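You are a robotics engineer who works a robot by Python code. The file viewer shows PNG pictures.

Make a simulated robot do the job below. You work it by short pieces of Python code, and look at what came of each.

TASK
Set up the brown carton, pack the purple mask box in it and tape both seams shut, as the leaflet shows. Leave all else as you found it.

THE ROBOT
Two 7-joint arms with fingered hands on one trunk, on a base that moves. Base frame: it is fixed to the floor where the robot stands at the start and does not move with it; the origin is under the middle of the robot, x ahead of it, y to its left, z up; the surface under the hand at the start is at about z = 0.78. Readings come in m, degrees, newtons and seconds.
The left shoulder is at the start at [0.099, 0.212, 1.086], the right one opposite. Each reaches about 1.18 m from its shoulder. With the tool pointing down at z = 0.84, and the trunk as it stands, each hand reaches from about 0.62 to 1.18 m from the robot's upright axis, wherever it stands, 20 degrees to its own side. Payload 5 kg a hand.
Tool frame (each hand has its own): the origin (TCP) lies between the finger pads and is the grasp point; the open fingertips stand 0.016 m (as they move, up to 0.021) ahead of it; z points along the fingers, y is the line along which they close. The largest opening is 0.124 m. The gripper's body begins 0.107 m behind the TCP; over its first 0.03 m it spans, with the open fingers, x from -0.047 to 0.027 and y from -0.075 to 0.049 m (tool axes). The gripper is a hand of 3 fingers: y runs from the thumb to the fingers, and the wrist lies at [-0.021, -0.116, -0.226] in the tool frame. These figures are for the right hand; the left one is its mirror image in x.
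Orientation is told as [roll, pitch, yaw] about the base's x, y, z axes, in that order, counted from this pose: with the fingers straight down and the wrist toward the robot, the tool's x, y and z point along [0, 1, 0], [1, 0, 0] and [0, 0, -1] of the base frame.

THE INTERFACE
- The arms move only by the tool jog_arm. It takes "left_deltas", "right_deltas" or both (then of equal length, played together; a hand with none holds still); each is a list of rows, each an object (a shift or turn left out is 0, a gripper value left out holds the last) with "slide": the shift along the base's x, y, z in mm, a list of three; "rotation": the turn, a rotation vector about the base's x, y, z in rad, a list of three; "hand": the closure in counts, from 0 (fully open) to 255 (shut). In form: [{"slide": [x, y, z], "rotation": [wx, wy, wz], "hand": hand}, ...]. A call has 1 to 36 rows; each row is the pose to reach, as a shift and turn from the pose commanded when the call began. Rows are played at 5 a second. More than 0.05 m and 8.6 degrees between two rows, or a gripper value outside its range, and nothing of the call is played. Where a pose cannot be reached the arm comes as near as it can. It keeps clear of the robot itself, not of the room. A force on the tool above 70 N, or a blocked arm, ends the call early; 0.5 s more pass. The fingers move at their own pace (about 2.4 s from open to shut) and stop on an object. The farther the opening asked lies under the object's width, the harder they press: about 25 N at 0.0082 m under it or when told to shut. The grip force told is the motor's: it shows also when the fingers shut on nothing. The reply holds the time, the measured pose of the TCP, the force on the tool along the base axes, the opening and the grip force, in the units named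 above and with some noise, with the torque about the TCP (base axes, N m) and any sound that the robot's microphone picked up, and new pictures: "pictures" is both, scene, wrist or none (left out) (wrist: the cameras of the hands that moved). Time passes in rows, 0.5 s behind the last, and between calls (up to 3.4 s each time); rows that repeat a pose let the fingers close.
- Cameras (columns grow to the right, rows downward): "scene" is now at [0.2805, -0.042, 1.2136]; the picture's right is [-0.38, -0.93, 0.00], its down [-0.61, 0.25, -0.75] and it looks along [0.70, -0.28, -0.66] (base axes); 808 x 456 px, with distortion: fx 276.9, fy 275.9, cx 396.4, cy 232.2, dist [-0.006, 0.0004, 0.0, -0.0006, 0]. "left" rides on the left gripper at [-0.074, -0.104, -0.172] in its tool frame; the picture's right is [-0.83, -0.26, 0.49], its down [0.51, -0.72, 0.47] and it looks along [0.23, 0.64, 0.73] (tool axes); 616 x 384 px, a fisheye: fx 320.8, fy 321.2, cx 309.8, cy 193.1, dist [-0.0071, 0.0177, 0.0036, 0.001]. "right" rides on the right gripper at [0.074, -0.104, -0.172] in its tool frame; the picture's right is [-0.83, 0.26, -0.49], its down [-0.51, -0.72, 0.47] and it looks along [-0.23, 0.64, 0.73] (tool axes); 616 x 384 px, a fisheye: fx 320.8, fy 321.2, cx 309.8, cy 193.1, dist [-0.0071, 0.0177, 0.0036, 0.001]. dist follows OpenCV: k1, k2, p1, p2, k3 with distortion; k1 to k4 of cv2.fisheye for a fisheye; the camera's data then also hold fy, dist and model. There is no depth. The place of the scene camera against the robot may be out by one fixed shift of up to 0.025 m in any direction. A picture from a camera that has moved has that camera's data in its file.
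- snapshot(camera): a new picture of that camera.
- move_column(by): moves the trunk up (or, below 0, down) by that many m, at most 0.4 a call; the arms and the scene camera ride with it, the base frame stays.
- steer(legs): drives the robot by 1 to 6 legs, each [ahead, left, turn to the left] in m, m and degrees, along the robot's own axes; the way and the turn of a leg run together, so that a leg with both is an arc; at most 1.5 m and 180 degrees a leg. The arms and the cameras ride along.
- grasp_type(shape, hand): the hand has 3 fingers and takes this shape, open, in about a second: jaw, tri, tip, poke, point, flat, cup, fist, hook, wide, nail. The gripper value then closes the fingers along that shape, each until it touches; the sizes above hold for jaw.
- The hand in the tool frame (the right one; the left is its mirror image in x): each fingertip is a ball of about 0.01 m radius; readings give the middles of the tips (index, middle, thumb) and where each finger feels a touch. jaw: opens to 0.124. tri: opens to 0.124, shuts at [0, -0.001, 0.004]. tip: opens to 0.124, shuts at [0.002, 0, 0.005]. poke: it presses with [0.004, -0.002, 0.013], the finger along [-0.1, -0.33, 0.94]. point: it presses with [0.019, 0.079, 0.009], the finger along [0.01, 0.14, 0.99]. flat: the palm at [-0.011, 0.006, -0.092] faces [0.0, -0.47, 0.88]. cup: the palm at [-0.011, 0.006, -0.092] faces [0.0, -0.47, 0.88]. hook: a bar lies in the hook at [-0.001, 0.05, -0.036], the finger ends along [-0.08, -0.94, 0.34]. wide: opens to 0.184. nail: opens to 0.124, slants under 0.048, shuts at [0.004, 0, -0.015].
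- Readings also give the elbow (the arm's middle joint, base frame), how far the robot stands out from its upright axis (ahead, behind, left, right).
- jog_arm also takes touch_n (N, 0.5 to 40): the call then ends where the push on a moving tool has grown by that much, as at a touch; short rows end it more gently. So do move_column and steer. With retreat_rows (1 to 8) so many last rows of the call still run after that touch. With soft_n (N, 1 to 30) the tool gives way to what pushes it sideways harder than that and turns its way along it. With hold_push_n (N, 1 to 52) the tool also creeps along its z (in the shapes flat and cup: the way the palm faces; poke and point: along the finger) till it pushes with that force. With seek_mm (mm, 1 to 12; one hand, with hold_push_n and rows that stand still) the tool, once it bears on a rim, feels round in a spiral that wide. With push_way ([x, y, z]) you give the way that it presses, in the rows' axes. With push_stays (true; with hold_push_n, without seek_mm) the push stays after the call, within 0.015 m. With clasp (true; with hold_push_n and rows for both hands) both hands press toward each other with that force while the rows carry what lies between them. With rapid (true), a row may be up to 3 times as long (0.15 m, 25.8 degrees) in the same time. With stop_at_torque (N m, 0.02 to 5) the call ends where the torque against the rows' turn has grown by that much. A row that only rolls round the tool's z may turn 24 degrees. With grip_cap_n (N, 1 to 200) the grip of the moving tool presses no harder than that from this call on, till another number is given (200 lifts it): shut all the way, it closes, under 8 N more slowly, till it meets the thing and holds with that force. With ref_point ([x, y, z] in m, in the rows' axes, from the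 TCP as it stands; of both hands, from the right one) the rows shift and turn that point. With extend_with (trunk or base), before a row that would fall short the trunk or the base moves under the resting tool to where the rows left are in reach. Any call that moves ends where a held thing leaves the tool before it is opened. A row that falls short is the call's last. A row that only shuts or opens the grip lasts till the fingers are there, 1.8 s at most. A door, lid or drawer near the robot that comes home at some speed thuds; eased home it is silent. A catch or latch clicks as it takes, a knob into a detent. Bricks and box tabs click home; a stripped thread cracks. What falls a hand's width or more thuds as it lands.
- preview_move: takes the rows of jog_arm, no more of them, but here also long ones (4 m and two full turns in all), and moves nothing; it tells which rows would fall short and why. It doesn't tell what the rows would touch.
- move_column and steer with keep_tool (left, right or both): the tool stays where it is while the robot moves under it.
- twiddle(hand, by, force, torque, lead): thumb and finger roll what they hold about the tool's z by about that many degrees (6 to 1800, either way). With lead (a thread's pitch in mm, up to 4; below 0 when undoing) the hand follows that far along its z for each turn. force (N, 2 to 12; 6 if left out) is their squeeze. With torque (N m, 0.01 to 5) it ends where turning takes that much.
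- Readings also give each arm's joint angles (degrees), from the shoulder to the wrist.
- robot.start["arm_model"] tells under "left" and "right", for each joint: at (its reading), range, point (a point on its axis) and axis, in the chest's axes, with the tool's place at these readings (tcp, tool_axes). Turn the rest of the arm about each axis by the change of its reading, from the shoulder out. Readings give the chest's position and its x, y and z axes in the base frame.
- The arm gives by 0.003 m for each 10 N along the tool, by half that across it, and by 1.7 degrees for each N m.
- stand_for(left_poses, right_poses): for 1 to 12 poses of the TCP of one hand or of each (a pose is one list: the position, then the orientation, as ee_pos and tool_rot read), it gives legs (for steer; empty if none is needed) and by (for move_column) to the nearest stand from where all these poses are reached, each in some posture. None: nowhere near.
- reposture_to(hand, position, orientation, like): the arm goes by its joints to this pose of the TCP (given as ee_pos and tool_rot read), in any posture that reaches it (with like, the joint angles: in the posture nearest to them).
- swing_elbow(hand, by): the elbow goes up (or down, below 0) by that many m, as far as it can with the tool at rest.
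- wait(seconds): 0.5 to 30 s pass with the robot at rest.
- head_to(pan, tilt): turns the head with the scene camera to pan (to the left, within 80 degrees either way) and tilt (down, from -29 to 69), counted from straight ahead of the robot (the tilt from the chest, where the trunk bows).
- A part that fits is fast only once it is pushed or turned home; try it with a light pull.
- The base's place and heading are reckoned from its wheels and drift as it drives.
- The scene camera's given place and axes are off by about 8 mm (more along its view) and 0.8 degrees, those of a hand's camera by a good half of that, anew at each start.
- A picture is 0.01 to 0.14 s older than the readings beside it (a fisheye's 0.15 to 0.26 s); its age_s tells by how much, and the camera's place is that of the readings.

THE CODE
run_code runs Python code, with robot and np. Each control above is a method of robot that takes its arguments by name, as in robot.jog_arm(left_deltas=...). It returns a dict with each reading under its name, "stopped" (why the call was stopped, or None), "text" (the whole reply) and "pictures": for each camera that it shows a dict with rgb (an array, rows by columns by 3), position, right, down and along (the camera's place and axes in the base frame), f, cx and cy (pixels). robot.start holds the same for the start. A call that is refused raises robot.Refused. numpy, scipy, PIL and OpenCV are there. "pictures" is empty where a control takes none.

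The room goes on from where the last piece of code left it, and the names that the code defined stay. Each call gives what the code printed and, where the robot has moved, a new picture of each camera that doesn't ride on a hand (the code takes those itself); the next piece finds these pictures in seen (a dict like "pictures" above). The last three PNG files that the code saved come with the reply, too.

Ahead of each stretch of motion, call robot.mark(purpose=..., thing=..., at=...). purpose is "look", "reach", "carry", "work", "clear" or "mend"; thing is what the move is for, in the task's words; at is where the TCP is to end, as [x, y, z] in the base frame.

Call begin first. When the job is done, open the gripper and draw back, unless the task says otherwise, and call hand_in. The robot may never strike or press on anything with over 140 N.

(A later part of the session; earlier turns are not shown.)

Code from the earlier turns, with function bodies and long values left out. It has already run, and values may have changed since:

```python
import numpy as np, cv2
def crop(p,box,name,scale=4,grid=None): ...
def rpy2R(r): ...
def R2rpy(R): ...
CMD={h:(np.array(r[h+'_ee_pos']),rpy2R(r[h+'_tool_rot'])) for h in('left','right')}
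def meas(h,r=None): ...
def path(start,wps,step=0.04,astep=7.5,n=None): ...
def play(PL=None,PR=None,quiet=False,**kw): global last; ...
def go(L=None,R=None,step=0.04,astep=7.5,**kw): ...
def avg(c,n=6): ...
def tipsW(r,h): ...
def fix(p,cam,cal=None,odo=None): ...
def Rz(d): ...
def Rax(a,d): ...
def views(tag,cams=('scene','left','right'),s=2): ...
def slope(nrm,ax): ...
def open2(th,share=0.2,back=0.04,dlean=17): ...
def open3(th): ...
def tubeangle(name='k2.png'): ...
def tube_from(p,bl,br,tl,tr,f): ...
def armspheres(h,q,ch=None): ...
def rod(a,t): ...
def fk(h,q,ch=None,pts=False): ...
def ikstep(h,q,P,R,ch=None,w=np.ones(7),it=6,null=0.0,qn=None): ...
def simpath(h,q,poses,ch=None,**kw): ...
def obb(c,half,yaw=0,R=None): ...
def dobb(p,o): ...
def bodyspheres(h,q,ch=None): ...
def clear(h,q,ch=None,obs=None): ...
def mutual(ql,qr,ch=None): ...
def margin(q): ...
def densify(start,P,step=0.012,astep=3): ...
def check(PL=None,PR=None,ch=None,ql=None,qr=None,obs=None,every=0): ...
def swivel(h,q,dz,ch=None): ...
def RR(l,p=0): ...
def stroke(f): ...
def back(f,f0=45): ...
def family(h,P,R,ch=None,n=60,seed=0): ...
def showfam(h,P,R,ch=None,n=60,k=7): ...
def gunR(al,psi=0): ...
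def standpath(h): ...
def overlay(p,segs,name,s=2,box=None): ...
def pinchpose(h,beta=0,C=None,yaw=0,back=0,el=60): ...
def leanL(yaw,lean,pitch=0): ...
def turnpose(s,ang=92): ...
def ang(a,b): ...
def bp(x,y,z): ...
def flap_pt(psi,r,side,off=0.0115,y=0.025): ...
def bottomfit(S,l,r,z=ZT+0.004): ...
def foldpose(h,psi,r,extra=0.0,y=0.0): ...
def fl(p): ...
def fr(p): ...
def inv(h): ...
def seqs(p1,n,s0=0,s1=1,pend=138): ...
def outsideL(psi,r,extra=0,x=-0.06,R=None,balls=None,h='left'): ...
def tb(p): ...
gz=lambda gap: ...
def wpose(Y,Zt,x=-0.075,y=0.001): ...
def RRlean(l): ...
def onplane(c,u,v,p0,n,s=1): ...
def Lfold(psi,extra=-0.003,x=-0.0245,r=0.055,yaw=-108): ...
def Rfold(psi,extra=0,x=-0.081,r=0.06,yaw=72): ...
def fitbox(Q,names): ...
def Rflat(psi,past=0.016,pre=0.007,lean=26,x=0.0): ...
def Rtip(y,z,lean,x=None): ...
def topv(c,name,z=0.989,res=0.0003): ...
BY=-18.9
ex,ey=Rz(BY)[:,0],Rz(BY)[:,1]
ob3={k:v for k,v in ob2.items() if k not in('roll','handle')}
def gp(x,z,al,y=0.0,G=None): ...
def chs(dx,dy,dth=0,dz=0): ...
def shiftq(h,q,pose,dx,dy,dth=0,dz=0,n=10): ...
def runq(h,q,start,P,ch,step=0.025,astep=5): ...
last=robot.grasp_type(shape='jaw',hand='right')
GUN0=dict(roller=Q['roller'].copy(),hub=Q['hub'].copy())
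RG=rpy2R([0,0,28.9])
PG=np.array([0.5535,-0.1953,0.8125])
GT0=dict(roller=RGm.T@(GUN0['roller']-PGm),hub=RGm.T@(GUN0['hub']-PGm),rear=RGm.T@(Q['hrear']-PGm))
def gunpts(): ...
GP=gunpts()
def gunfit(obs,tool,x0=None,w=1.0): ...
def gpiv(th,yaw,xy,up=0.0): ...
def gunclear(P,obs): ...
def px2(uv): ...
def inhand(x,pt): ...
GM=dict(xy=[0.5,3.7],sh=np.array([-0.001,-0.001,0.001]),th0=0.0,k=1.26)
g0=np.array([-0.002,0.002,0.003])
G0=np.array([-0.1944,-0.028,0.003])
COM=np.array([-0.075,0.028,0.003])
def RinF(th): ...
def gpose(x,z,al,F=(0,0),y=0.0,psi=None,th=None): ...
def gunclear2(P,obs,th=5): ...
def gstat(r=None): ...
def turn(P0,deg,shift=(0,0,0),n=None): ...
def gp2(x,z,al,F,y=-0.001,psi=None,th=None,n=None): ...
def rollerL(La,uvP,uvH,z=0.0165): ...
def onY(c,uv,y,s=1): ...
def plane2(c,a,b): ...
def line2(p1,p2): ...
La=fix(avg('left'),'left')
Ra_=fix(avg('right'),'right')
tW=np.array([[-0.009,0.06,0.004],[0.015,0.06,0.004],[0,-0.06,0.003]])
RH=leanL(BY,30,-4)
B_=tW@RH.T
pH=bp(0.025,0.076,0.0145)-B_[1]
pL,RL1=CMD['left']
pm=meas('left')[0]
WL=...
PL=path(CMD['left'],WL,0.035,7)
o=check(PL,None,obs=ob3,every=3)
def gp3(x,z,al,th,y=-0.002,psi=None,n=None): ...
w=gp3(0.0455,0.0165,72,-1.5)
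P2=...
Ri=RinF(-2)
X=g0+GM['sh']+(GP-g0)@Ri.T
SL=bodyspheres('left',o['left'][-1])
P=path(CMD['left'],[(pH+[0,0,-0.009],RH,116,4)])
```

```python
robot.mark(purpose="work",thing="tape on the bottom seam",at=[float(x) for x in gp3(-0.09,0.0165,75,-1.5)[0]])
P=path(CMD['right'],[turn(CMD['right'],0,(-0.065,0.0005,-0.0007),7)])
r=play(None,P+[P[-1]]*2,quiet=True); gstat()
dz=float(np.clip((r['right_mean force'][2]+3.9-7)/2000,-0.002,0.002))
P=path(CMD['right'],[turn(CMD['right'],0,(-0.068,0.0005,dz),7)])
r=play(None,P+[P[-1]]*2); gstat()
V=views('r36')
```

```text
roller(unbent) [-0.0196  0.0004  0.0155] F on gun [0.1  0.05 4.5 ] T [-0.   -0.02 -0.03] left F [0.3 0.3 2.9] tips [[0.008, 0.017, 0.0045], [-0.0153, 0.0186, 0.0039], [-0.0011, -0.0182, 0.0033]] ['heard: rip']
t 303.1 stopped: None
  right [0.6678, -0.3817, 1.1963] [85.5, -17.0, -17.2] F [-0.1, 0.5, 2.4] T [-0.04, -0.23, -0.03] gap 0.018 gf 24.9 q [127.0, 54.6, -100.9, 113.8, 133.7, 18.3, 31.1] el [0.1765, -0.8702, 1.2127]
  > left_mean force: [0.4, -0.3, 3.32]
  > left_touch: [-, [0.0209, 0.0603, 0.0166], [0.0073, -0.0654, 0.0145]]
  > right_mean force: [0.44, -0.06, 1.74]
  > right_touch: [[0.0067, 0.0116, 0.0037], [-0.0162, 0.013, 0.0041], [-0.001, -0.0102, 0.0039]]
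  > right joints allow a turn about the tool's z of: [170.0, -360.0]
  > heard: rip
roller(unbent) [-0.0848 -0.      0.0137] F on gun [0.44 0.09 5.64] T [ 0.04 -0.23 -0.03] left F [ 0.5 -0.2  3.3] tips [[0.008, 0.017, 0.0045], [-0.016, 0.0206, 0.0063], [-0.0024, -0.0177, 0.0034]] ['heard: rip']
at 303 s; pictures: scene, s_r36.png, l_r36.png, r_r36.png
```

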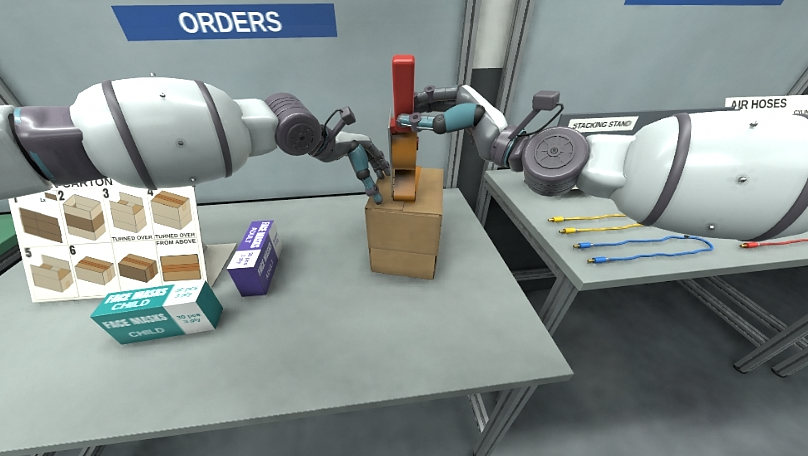

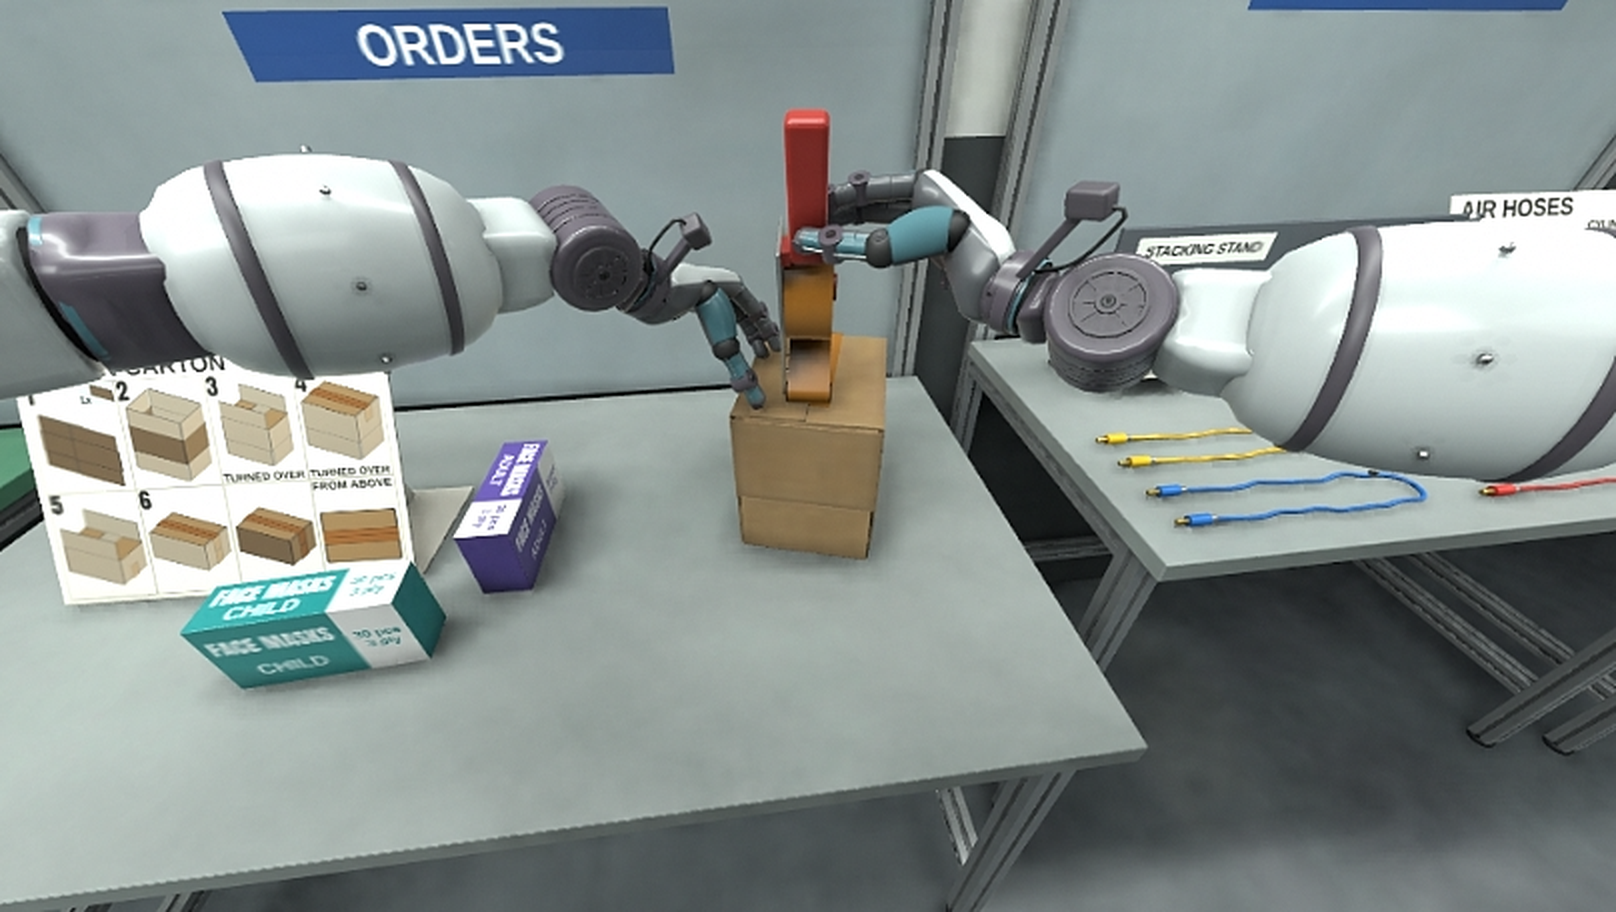

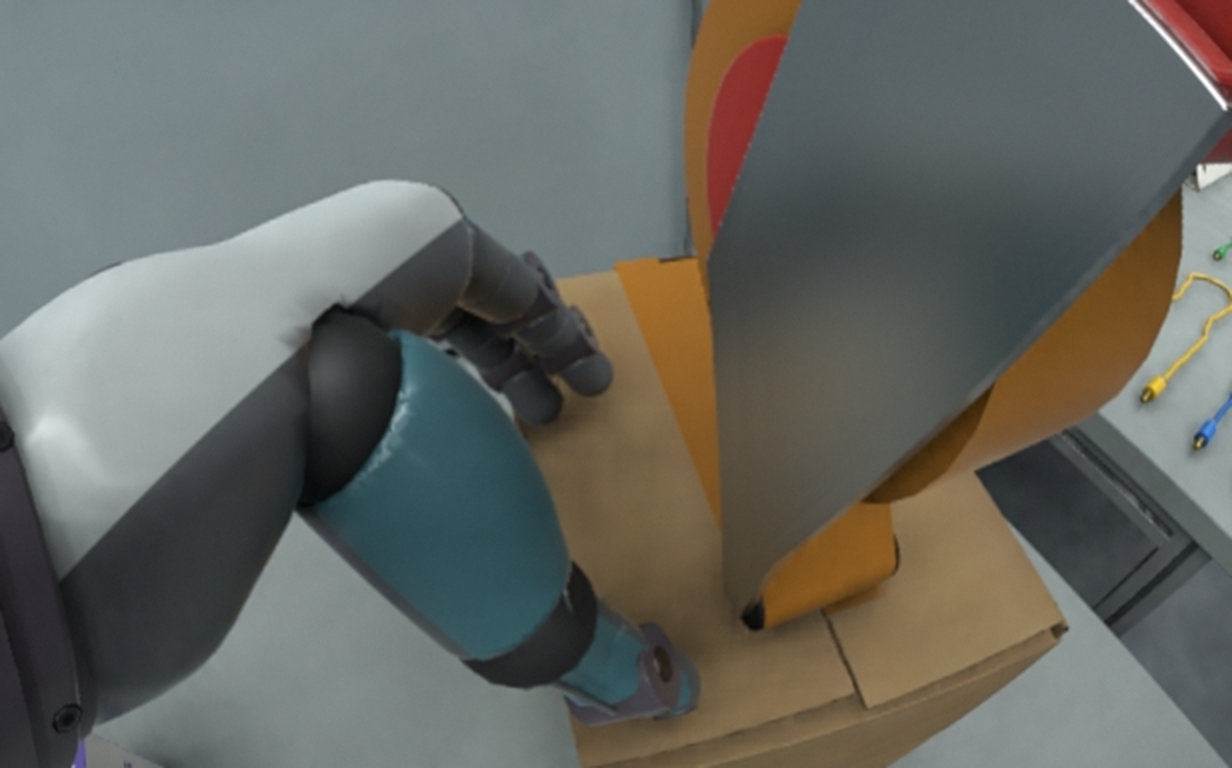

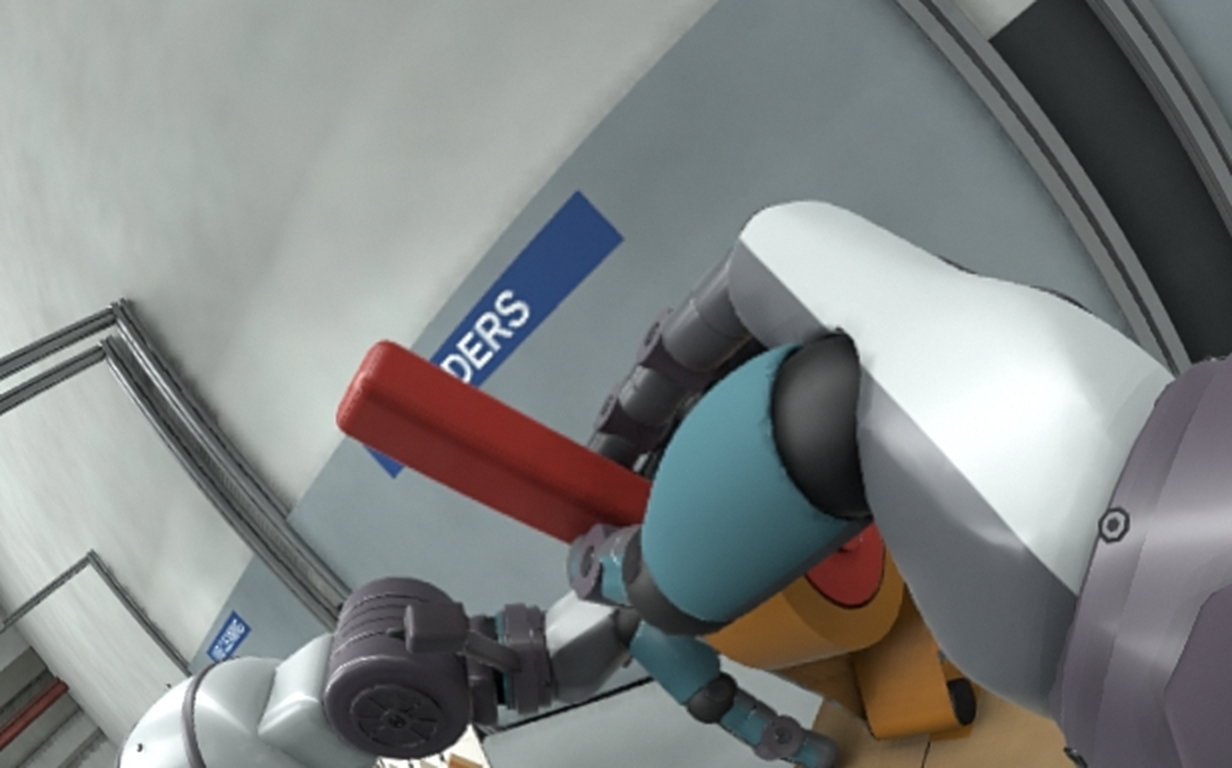

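```python
import inspect, time
import dis, types
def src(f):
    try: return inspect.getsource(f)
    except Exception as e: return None
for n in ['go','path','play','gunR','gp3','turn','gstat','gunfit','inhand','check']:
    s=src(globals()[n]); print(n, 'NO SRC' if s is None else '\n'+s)
print('GP',GP); print('GT0',GT0); print('G0',G0,'g0',g0); print('GM',GM); print('COM',COM); print('CMD',CMD)
print('GUN0',GUN0); print('PG',PG,'RG',RG)
print(last['text'] if isinstance(last,dict) and 'text' in last else last)
V=views('a')
```

```text
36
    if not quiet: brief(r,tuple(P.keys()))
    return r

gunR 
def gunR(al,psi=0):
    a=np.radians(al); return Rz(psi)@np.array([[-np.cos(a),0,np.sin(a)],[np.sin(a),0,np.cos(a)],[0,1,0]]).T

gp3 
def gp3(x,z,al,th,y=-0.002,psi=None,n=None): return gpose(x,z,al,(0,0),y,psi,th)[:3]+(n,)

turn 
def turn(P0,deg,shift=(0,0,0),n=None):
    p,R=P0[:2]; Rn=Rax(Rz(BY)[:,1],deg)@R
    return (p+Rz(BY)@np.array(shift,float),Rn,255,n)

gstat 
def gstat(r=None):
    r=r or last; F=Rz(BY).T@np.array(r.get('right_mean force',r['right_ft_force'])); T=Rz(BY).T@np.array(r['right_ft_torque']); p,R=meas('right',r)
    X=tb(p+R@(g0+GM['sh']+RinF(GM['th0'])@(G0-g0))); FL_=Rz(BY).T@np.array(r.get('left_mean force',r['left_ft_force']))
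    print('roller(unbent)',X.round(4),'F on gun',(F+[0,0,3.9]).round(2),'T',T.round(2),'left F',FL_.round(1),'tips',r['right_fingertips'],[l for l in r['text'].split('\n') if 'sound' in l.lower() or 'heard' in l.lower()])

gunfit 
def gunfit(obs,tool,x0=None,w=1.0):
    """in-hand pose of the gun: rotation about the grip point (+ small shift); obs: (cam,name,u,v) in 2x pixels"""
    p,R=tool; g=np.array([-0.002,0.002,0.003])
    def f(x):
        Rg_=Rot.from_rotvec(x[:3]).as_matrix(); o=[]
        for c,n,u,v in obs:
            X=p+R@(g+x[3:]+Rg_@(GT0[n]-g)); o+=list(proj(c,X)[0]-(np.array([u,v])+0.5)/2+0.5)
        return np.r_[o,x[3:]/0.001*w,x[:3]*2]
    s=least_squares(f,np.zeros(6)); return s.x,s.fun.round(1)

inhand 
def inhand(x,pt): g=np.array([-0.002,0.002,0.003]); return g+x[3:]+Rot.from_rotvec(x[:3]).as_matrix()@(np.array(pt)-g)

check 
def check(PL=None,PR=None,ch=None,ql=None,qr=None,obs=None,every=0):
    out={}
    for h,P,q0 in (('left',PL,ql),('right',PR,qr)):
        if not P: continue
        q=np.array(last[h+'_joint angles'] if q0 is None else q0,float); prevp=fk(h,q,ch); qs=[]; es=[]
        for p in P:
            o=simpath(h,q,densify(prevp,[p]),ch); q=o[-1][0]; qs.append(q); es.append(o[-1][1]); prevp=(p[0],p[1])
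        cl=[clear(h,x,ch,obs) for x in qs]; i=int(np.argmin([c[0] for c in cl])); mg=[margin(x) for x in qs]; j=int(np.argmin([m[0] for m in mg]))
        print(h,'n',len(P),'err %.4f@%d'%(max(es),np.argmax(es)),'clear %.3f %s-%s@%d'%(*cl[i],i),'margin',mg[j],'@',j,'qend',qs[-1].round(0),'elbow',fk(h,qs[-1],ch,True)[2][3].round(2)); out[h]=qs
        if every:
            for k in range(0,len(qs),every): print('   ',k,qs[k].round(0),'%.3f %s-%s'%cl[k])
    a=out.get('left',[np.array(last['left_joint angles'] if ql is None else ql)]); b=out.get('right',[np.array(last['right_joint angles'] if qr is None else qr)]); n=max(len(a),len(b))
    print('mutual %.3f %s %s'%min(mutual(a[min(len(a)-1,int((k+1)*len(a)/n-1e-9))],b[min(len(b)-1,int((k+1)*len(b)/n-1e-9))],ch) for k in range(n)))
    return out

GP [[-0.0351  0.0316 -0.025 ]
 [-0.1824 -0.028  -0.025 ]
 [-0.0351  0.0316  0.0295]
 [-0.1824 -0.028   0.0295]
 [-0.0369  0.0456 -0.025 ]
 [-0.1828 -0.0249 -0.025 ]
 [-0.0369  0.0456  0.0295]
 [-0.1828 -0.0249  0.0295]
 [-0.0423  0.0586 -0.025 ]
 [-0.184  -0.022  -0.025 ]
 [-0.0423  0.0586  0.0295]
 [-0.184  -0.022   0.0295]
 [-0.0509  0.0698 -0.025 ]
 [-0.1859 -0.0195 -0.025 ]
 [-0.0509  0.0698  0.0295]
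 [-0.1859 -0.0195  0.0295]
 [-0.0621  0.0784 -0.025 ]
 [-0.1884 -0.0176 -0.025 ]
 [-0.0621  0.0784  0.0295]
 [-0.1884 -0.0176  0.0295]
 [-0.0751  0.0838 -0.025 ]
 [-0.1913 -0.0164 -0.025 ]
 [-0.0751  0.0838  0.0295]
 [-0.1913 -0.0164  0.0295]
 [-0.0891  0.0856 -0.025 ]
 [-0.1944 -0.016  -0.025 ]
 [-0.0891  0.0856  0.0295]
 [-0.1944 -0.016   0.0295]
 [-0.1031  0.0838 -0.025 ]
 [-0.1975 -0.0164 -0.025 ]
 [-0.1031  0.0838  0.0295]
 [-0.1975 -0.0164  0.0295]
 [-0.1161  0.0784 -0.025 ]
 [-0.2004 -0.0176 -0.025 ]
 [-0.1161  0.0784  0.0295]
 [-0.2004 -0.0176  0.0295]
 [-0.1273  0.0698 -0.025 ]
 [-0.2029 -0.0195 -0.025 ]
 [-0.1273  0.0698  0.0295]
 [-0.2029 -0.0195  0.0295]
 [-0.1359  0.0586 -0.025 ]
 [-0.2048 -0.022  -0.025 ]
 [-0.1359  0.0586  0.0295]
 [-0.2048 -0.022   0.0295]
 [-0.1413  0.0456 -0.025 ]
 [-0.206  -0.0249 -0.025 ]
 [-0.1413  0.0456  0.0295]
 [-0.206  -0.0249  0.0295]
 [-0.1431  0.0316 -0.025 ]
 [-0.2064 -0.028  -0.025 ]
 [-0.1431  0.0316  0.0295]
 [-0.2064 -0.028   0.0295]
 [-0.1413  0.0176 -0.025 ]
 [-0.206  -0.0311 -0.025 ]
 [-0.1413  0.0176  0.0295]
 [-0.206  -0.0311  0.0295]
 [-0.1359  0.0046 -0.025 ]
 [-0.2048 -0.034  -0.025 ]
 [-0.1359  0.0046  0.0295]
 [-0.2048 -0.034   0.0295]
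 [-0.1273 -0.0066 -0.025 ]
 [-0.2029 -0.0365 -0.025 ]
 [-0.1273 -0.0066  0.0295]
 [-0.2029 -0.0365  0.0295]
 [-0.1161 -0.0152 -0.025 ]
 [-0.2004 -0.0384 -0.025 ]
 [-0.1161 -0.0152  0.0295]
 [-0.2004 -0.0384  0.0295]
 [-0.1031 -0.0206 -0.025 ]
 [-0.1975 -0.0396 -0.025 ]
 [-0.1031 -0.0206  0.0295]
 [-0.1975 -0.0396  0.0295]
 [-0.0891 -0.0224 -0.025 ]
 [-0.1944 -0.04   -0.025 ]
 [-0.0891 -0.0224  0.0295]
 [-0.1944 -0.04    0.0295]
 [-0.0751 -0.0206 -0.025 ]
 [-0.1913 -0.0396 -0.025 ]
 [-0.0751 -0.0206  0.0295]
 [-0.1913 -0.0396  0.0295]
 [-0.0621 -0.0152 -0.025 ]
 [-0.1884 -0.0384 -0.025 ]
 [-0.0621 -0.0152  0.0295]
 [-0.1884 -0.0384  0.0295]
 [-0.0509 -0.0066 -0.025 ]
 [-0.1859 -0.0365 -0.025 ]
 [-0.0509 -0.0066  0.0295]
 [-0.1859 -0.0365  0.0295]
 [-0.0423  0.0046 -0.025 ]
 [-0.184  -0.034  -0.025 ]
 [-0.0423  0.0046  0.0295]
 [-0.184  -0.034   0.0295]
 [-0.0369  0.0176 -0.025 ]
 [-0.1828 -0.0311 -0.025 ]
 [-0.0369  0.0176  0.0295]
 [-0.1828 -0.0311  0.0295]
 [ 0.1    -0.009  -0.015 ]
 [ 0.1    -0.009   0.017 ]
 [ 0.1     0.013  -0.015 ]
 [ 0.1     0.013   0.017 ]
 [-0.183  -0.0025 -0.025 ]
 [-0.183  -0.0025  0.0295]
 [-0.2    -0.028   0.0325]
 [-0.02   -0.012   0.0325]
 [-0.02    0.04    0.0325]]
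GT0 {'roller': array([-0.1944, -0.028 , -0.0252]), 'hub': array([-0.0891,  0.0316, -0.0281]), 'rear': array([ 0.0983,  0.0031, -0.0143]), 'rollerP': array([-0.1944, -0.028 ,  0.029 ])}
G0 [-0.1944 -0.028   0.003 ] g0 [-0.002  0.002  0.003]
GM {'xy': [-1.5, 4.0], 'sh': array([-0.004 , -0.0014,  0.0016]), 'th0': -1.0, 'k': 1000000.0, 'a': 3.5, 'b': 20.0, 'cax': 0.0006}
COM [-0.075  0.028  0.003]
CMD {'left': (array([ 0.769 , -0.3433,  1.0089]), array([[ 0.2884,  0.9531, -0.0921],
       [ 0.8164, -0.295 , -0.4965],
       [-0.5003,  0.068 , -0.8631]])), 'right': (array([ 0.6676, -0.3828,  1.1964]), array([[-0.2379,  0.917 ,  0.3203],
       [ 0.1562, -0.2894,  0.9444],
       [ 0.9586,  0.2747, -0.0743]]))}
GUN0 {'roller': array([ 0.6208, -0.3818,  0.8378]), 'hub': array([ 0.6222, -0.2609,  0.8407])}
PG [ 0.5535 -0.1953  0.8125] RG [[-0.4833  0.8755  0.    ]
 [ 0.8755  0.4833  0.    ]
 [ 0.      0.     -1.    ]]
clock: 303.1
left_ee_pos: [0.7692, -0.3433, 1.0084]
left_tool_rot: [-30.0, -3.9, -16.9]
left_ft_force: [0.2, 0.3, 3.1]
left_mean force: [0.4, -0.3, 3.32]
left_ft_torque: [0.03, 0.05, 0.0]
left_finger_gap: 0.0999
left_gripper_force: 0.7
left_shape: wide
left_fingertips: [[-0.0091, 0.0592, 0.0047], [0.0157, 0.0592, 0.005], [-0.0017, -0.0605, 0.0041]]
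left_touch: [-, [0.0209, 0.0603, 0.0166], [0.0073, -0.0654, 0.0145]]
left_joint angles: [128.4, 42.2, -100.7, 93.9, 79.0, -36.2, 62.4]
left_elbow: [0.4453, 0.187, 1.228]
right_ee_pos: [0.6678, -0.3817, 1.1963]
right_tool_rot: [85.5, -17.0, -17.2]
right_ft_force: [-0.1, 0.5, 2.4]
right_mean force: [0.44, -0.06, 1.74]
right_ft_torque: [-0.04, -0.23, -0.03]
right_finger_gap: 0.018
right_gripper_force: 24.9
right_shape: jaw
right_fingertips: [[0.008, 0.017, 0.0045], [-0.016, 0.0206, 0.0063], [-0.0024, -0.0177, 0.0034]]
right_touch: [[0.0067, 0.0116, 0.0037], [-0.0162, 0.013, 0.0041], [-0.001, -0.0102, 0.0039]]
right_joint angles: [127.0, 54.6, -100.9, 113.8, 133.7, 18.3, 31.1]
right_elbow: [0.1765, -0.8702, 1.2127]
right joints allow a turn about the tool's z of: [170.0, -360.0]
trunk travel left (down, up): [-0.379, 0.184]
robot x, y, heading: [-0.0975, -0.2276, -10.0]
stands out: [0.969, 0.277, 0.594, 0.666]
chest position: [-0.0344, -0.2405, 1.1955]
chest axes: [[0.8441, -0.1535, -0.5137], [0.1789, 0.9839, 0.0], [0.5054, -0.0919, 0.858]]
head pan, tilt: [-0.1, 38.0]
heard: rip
at 303 s; pictures: s_a.png, l_a.png, r_a.png
```

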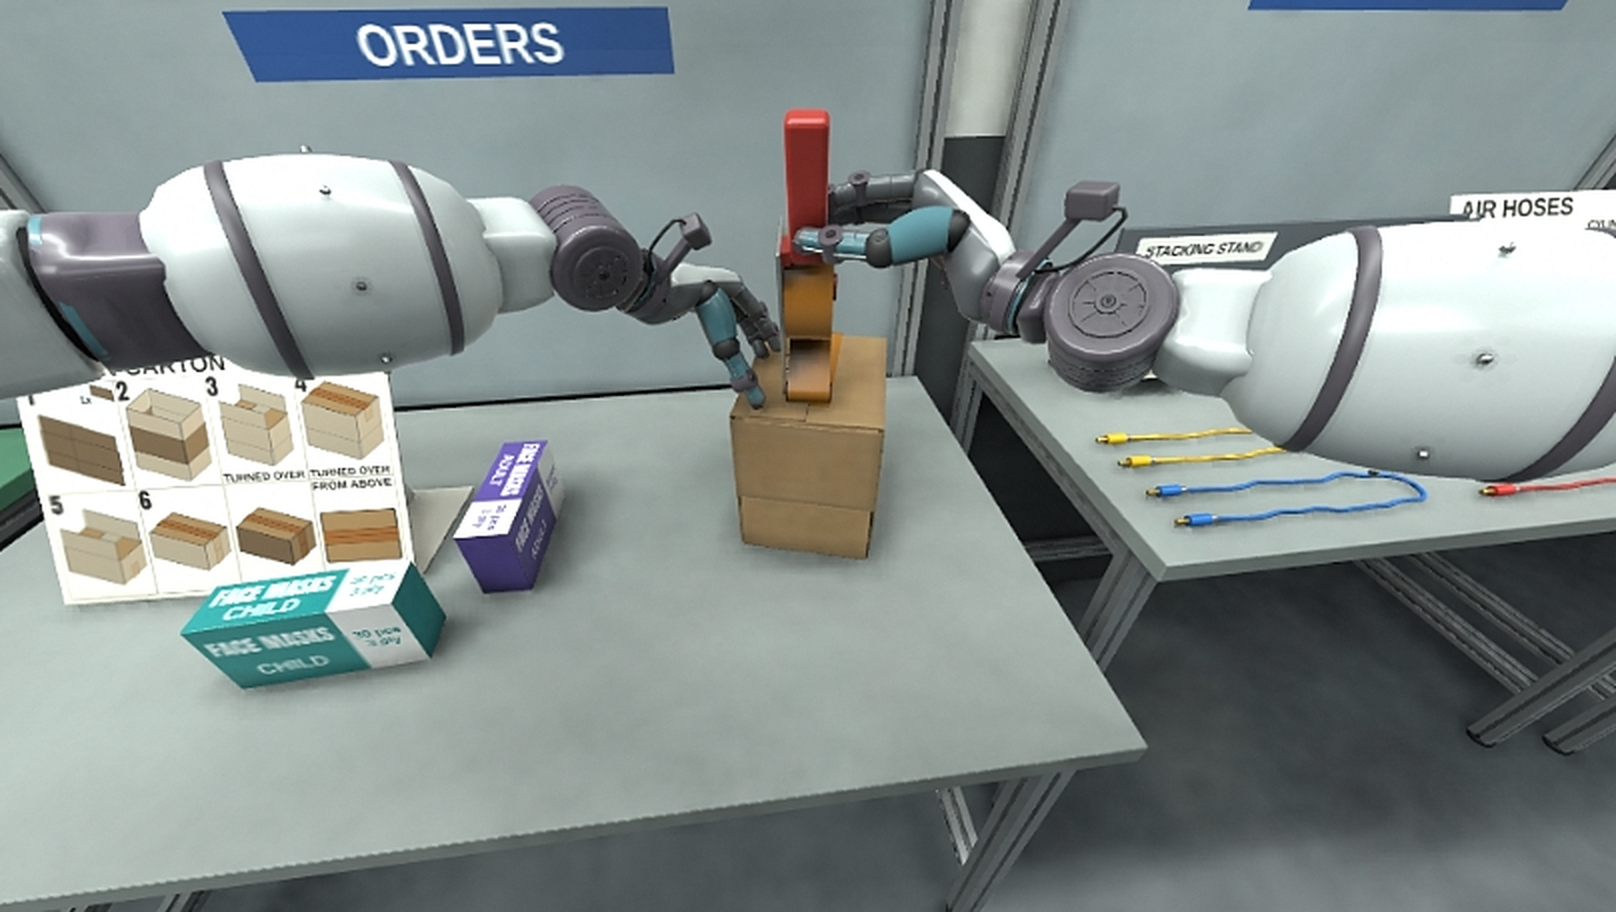

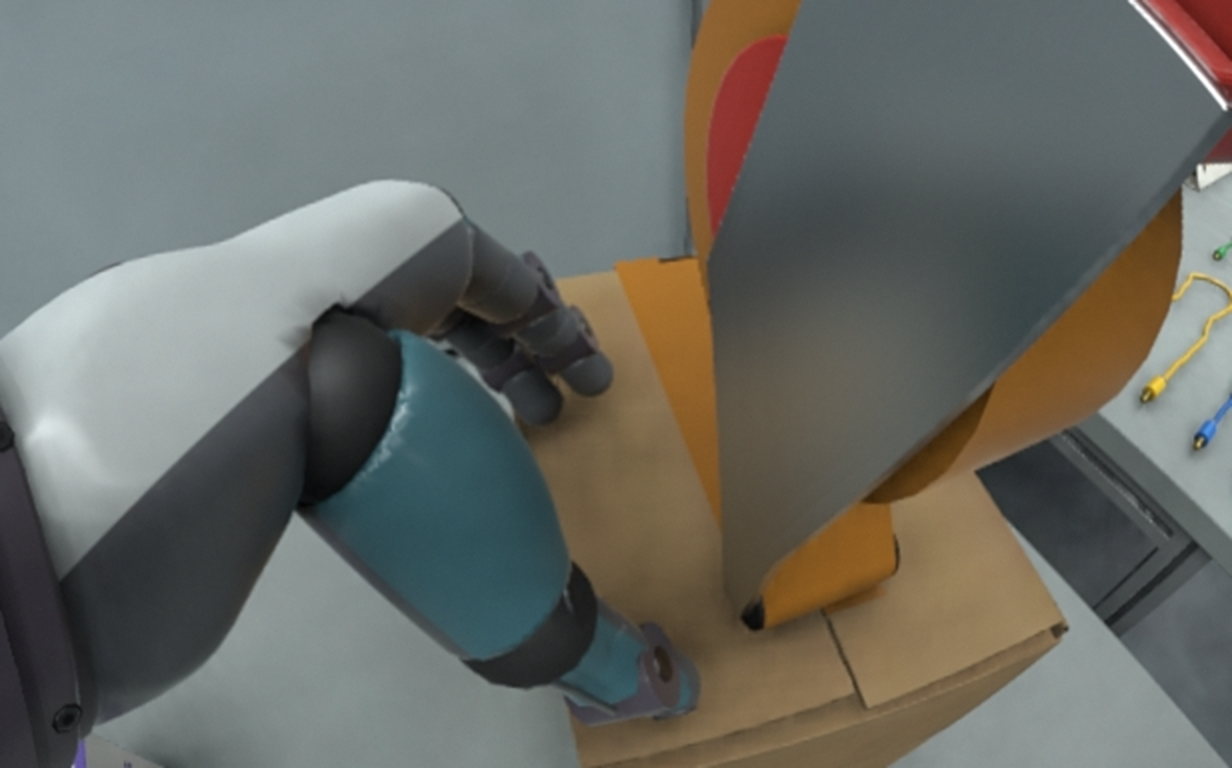

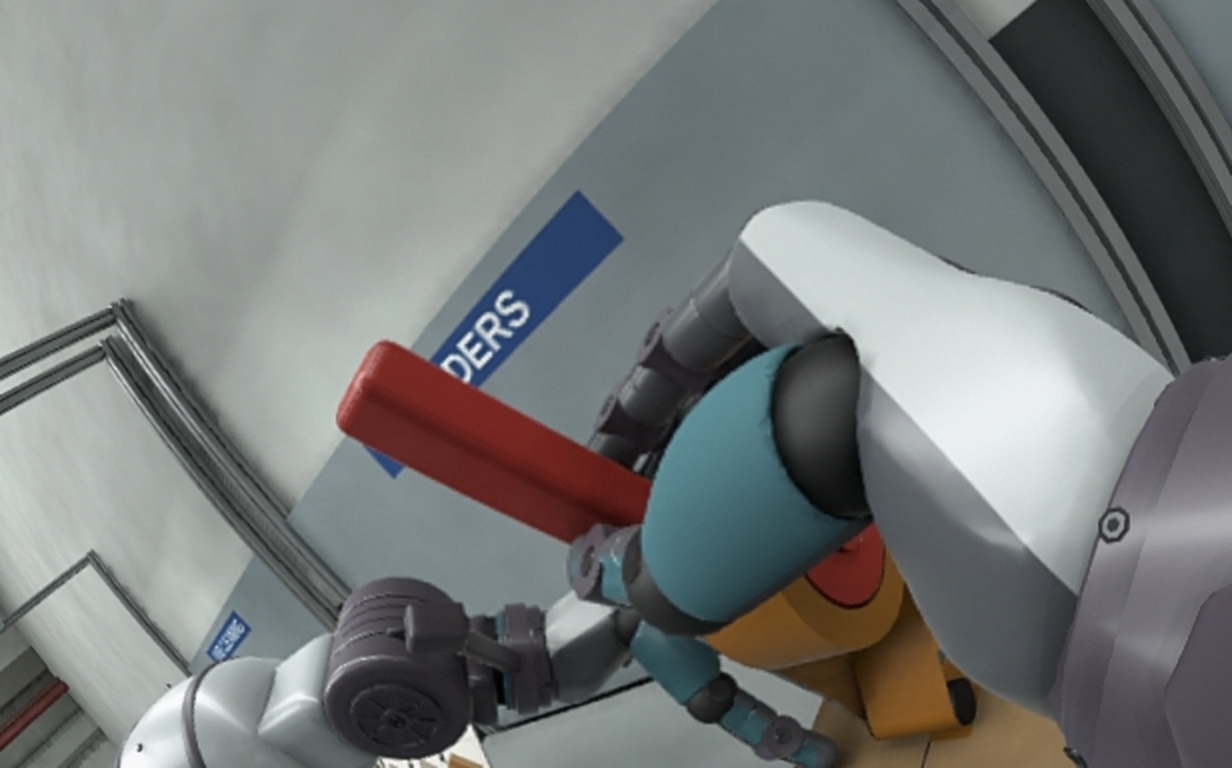

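```python
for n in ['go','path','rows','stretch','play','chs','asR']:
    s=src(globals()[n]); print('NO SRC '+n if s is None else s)
print(RH,pH,tb(pH))
p,R=meas('right')
Ri=RinF(-4)
def gunW(pt,p=p,R=R,Ri=Ri): return p+R@(g0+GM['sh']+Ri@(np.array(pt)-g0))
for k,v in GT0.items(): print(k,tb(gunW(v)).round(4))
print('TCP',tb(p))
print(ob3.keys())
```

```text
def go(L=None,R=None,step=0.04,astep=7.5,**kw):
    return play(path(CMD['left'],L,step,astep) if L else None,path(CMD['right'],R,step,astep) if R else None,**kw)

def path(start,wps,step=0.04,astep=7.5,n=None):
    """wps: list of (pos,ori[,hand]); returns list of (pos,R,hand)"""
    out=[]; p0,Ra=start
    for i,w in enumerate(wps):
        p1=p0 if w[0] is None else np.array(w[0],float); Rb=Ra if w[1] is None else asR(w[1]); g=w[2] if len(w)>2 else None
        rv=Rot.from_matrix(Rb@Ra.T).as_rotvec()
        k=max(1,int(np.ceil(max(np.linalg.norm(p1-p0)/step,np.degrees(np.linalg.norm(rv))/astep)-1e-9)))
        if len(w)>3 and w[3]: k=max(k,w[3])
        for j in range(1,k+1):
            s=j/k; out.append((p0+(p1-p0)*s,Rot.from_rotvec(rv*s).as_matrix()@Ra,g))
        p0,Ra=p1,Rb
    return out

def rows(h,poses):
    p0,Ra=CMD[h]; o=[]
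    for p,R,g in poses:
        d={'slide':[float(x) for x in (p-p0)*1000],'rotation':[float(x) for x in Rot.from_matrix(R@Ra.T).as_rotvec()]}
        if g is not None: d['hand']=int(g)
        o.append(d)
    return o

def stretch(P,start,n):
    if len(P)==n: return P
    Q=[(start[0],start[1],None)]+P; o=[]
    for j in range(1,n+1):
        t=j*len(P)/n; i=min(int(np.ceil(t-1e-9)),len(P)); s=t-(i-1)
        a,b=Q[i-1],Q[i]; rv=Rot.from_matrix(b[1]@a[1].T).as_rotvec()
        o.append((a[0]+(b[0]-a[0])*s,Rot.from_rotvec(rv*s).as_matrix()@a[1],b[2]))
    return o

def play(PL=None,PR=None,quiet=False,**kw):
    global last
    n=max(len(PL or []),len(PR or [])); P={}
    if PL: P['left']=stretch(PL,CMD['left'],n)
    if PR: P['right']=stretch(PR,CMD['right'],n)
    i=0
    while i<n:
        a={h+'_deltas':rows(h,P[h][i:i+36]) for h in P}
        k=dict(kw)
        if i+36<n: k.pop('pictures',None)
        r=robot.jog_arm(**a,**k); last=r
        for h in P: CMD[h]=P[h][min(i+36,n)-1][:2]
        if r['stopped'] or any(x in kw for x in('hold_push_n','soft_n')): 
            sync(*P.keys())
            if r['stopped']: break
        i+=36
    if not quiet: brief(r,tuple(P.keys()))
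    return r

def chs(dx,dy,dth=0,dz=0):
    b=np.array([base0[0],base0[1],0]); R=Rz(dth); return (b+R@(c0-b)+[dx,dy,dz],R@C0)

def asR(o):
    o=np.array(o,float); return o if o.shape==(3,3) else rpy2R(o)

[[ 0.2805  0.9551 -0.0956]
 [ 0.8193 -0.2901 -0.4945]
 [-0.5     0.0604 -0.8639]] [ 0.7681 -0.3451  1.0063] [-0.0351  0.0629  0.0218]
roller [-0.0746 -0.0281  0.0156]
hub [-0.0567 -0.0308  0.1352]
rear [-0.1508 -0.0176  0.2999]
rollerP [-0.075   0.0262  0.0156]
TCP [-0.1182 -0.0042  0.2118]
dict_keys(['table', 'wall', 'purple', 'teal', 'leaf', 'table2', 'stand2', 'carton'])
at 303 s; pictures: none, as the robot has not moved
```

```python
Sx=fix(avg('scene'),'scene'); Rx=fix(avg('right'),'right'); Lx=fix(avg('left'),'left')
p,R=meas('right'); Ri=RinF(-4)
def gunsegs(W):
    sg=[]
    for z in (-0.025,0.0295):
        a=np.radians(np.arange(0,361,15)); c=[W([-0.0891+0.054*np.cos(t),0.0316+0.054*np.sin(t),z]) for t in a]
        sg+=[(c[i],c[i+1],(0,255,0)) for i in range(len(c)-1)]
        c=[W([-0.1944+0.012*np.cos(t),-0.028+0.012*np.sin(t),z]) for t in a]
        sg+=[(c[i],c[i+1],(0,255,255)) for i in range(len(c)-1)]
    for y in (-0.009,0.013):
        for z in (-0.015,0.017): sg.append((W([-0.028,y,z]),W([0.1,y,z]),(255,255,0)))
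    for y in (-0.009,0.013): sg.append((W([0.1,y,-0.015]),W([0.1,y,0.017]),(255,255,0)))
    for z in (-0.015,0.017): sg.append((W([0.1,-0.009,z]),W([0.1,0.013,z]),(255,255,0)))
    sg.append((W([-0.183,-0.0025,-0.025]),W([-0.183,-0.0025,0.0295]),(255,0,255)))
    return sg
def boxsegs(z1=0.0045,z0=-0.112):
    c=[(-0.121,0.0865),(-0.121,-0.0865),(0.121,-0.0865),(0.121,0.0865)]; sg=[]
    for i in range(4):
        a,b=c[i],c[(i+1)%4]
        sg+=[(bp(*a,z1),bp(*b,z1),(0,0,255)),(bp(*a,z0),bp(*b,z0),(0,0,255)),(bp(*a,z0),bp(*a,z1),(0,0,255))]
    return sg
W=lambda pt: gunW(pt,p,R,Ri)
overlay(Sx,gunsegs(W)+boxsegs(),'o1.png',s=5,box=(330,40,500,300))
overlay(Rx,gunsegs(W)+boxsegs(),'o2.png',s=3,box=(140,130,560,384))
overlay(Lx,gunsegs(W)+boxsegs(),'o3.png',s=2)
HP=W([0.078,0.002,0.001]); print('pinch pt',HP,tb(HP)); xg=R@Ri[:,0]; yg=R@Ri[:,1]; print(Rz(BY).T@xg,Rz(BY).T@yg)
```

```text
pinch pt [ 0.6435 -0.3712  1.2651] [-0.1446 -0.0022  0.2806]
[-0.3591 -0.0021  0.9333] [0.9333 0.007  0.3592]
at 303 s; pictures: o1.png, o2.png, o3.png
```

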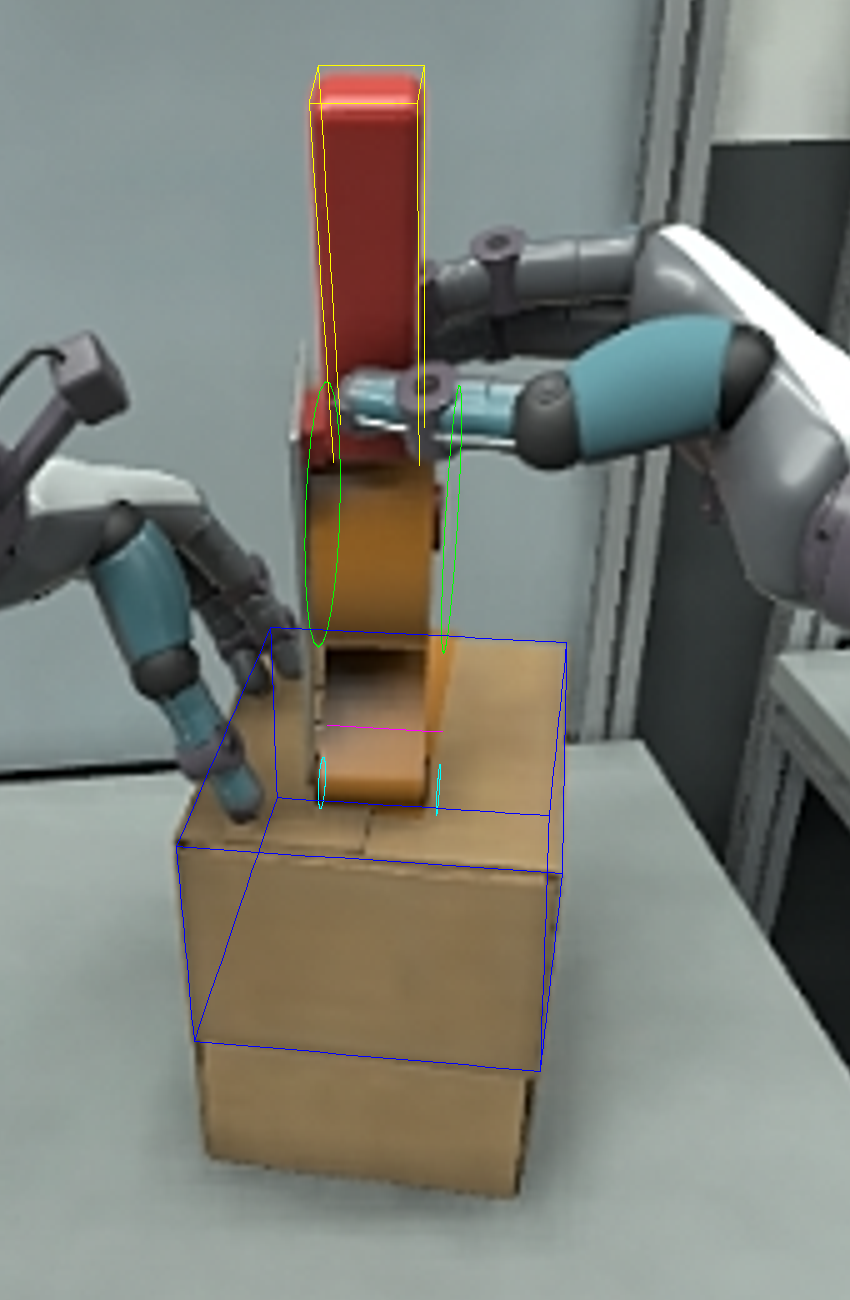

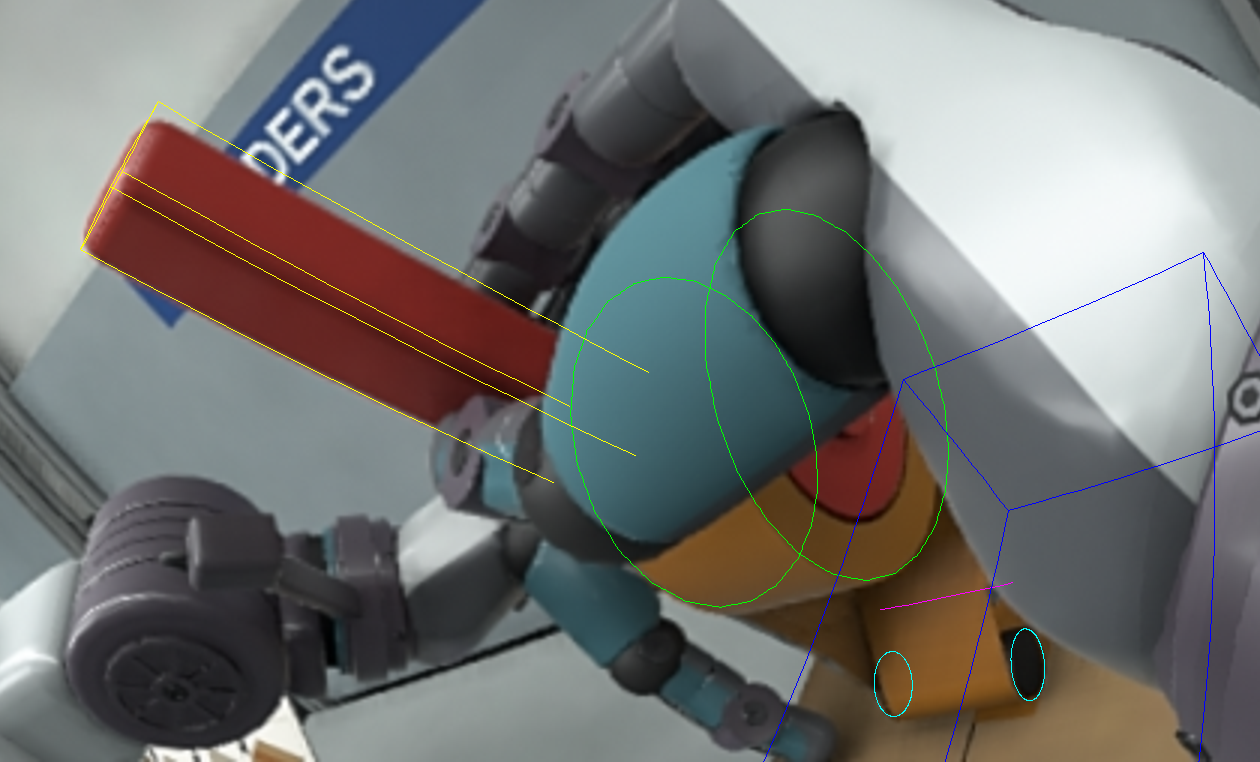

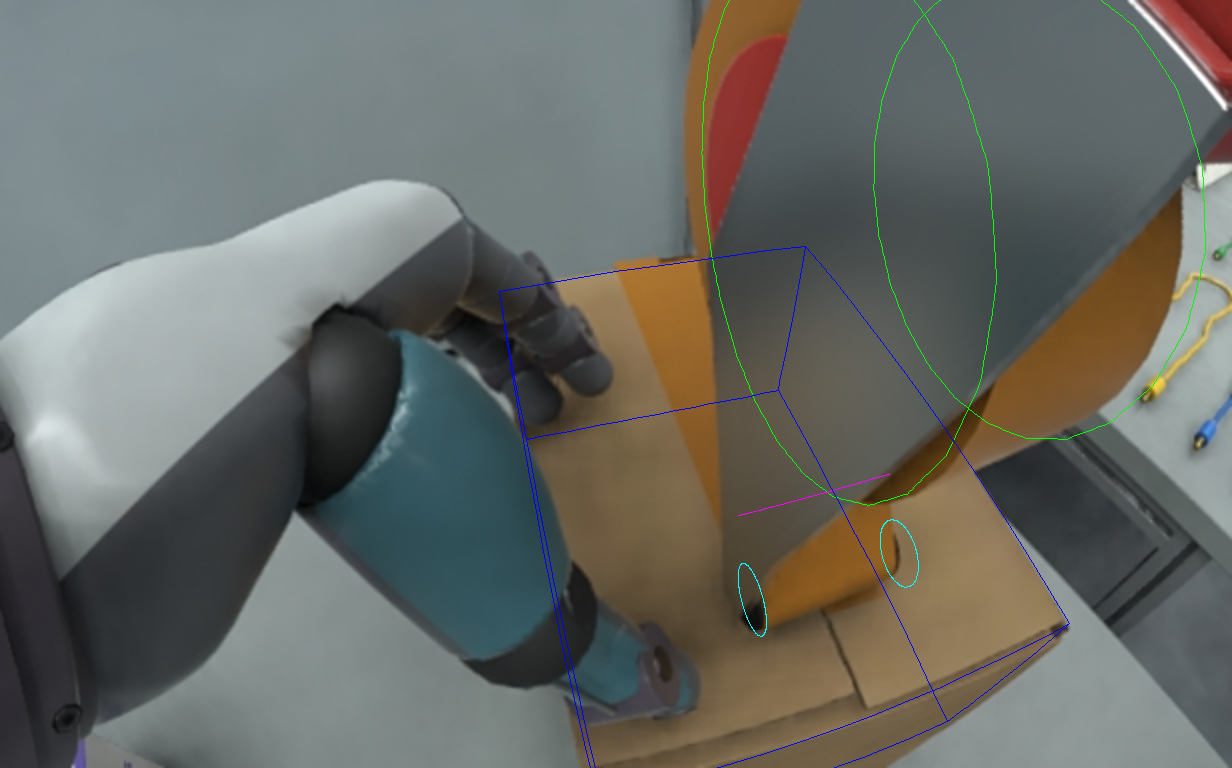

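```python
Rgun=R@Ri   # gun axes now (x toward handle, y = v, z to the left)
def RLp(lean,tilt=21): return Rz(BY)@Rax([0,1,0],-tilt)@Rax([1,0,0],-lean)@rpy2R([0,0,0])
for lean in (50,65,80):
    Rp=RLp(lean); pp=HP-Rp@np.array([0.003,0,0.002])
    pre=pp-Rp[:,2]*0.055
    WL=[(CMD['left'][0]+Rz(BY)@np.array([0,0.02,0.03]),None,116),(bp(-0.09,0.10,0.2),RLp((30+lean)/2,12),150),(pre,Rp,165),(pp,Rp,165)]
    PL=path(CMD['left'],WL); print('lean',lean,len(PL)); o=check(PL,None,obs=ob3)
    # clearance of left spheres to the gun
    GW=np.array([W(x) for x in GP]+[W([x,y,0.0325]) for x in np.linspace(-0.19,-0.02,10) for y in np.linspace(-0.02,0.04,4)]+[W([x,0.002,0.017]) for x in np.linspace(-0.02,0.1,8)])
    print('  gun clr',min((np.linalg.norm(GW-c,axis=1).min()-rr,n,i) for i,q in enumerate(o['left']) for n,(c,rr) in bodyspheres('left',q).items()))
```

```text
lean 50 11
left n 11 err 0.0000@8 clear 0.120 palm2-carton@0 margin (31, 1) @ 8 qend [137.  52. -89. 113.  74. -27.  79.] elbow [0.39 0.26 1.27]
mutual 0.170 cam palm2
  gun clr (np.float64(0.052048895378898244), 'palm2', 10)
lean 65 11
left n 11 err 0.0000@8 clear 0.120 palm2-carton@0 margin (33, 4) @ 9 qend [133.  54. -91. 111.  88. -12.  70.] elbow [0.39 0.27 1.25]
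mutual 0.170 cam palm2
  gun clr (np.float64(0.05537801926564993), 'palm2', 10)
lean 80 11
left n 11 err 0.0000@10 clear 0.120 palm2-carton@0 margin (33, 5) @ 8 qend [113.  52. -73. 109. 126.  -9.  31.] elbow [0.4  0.26 1.15]
mutual 0.170 palm2 palm2
  gun clr (np.float64(0.06052338205326925), 'palm2', 10)
at 303 s; pictures: none, as the robot has not moved
```

```python
Rp=RLp(66); pp=HP-Rp@np.array([0.003,0,0.002]); pre=pp-Rp[:,2]*0.055
robot.mark(purpose='reach',thing='tape gun (left hand steadies its handle for a regrip)',at=[float(x) for x in pp])
WL=[(CMD['left'][0]+Rz(BY)@np.array([0,0.02,0.03]),None,116),(bp(-0.09,0.10,0.2),RLp(48,12),150),(pre,Rp,180),(pp-Rp[:,2]*0.015,Rp,190),(pp,Rp,195),(pp,Rp,195)]
r=go(L=WL)
print(r['right_ft_force'],r['right_ft_torque'])
V=views('a')
```

```text
t 304.0 stopped: stopped in row 3 (left hand): the held thing left the tool; the commanded pose is now the measured one
  left [0.7774, -0.3283, 1.0357] [-30.7, -3.8, -16.8] F [1.3, -0.5, -1.1] T [0.04, 0.04, 0.0] gap 0.0797 gf 16.7 q [129.0, 44.0, -98.6, 93.8, 82.5, -38.0, 59.1] el [0.4375, 0.1977, 1.2342]
  > right_touch: [[0.0076, 0.0126, 0.0036], [-0.0142, 0.0082, 0.0031], [0.0024, -0.0108, 0.0042]]
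  > left joints allow a turn about the tool's z of: [150.0, -160.0]
  > heard: rip
  > stopped in row 3 (left hand): the held thing left the tool; the commanded pose is now the measured one
[0.7, -1.4, -4.7] [0.02, 0.08, 0.05]
at 304 s; pictures: scene, s_a.png, l_a.png, r_a.png
```

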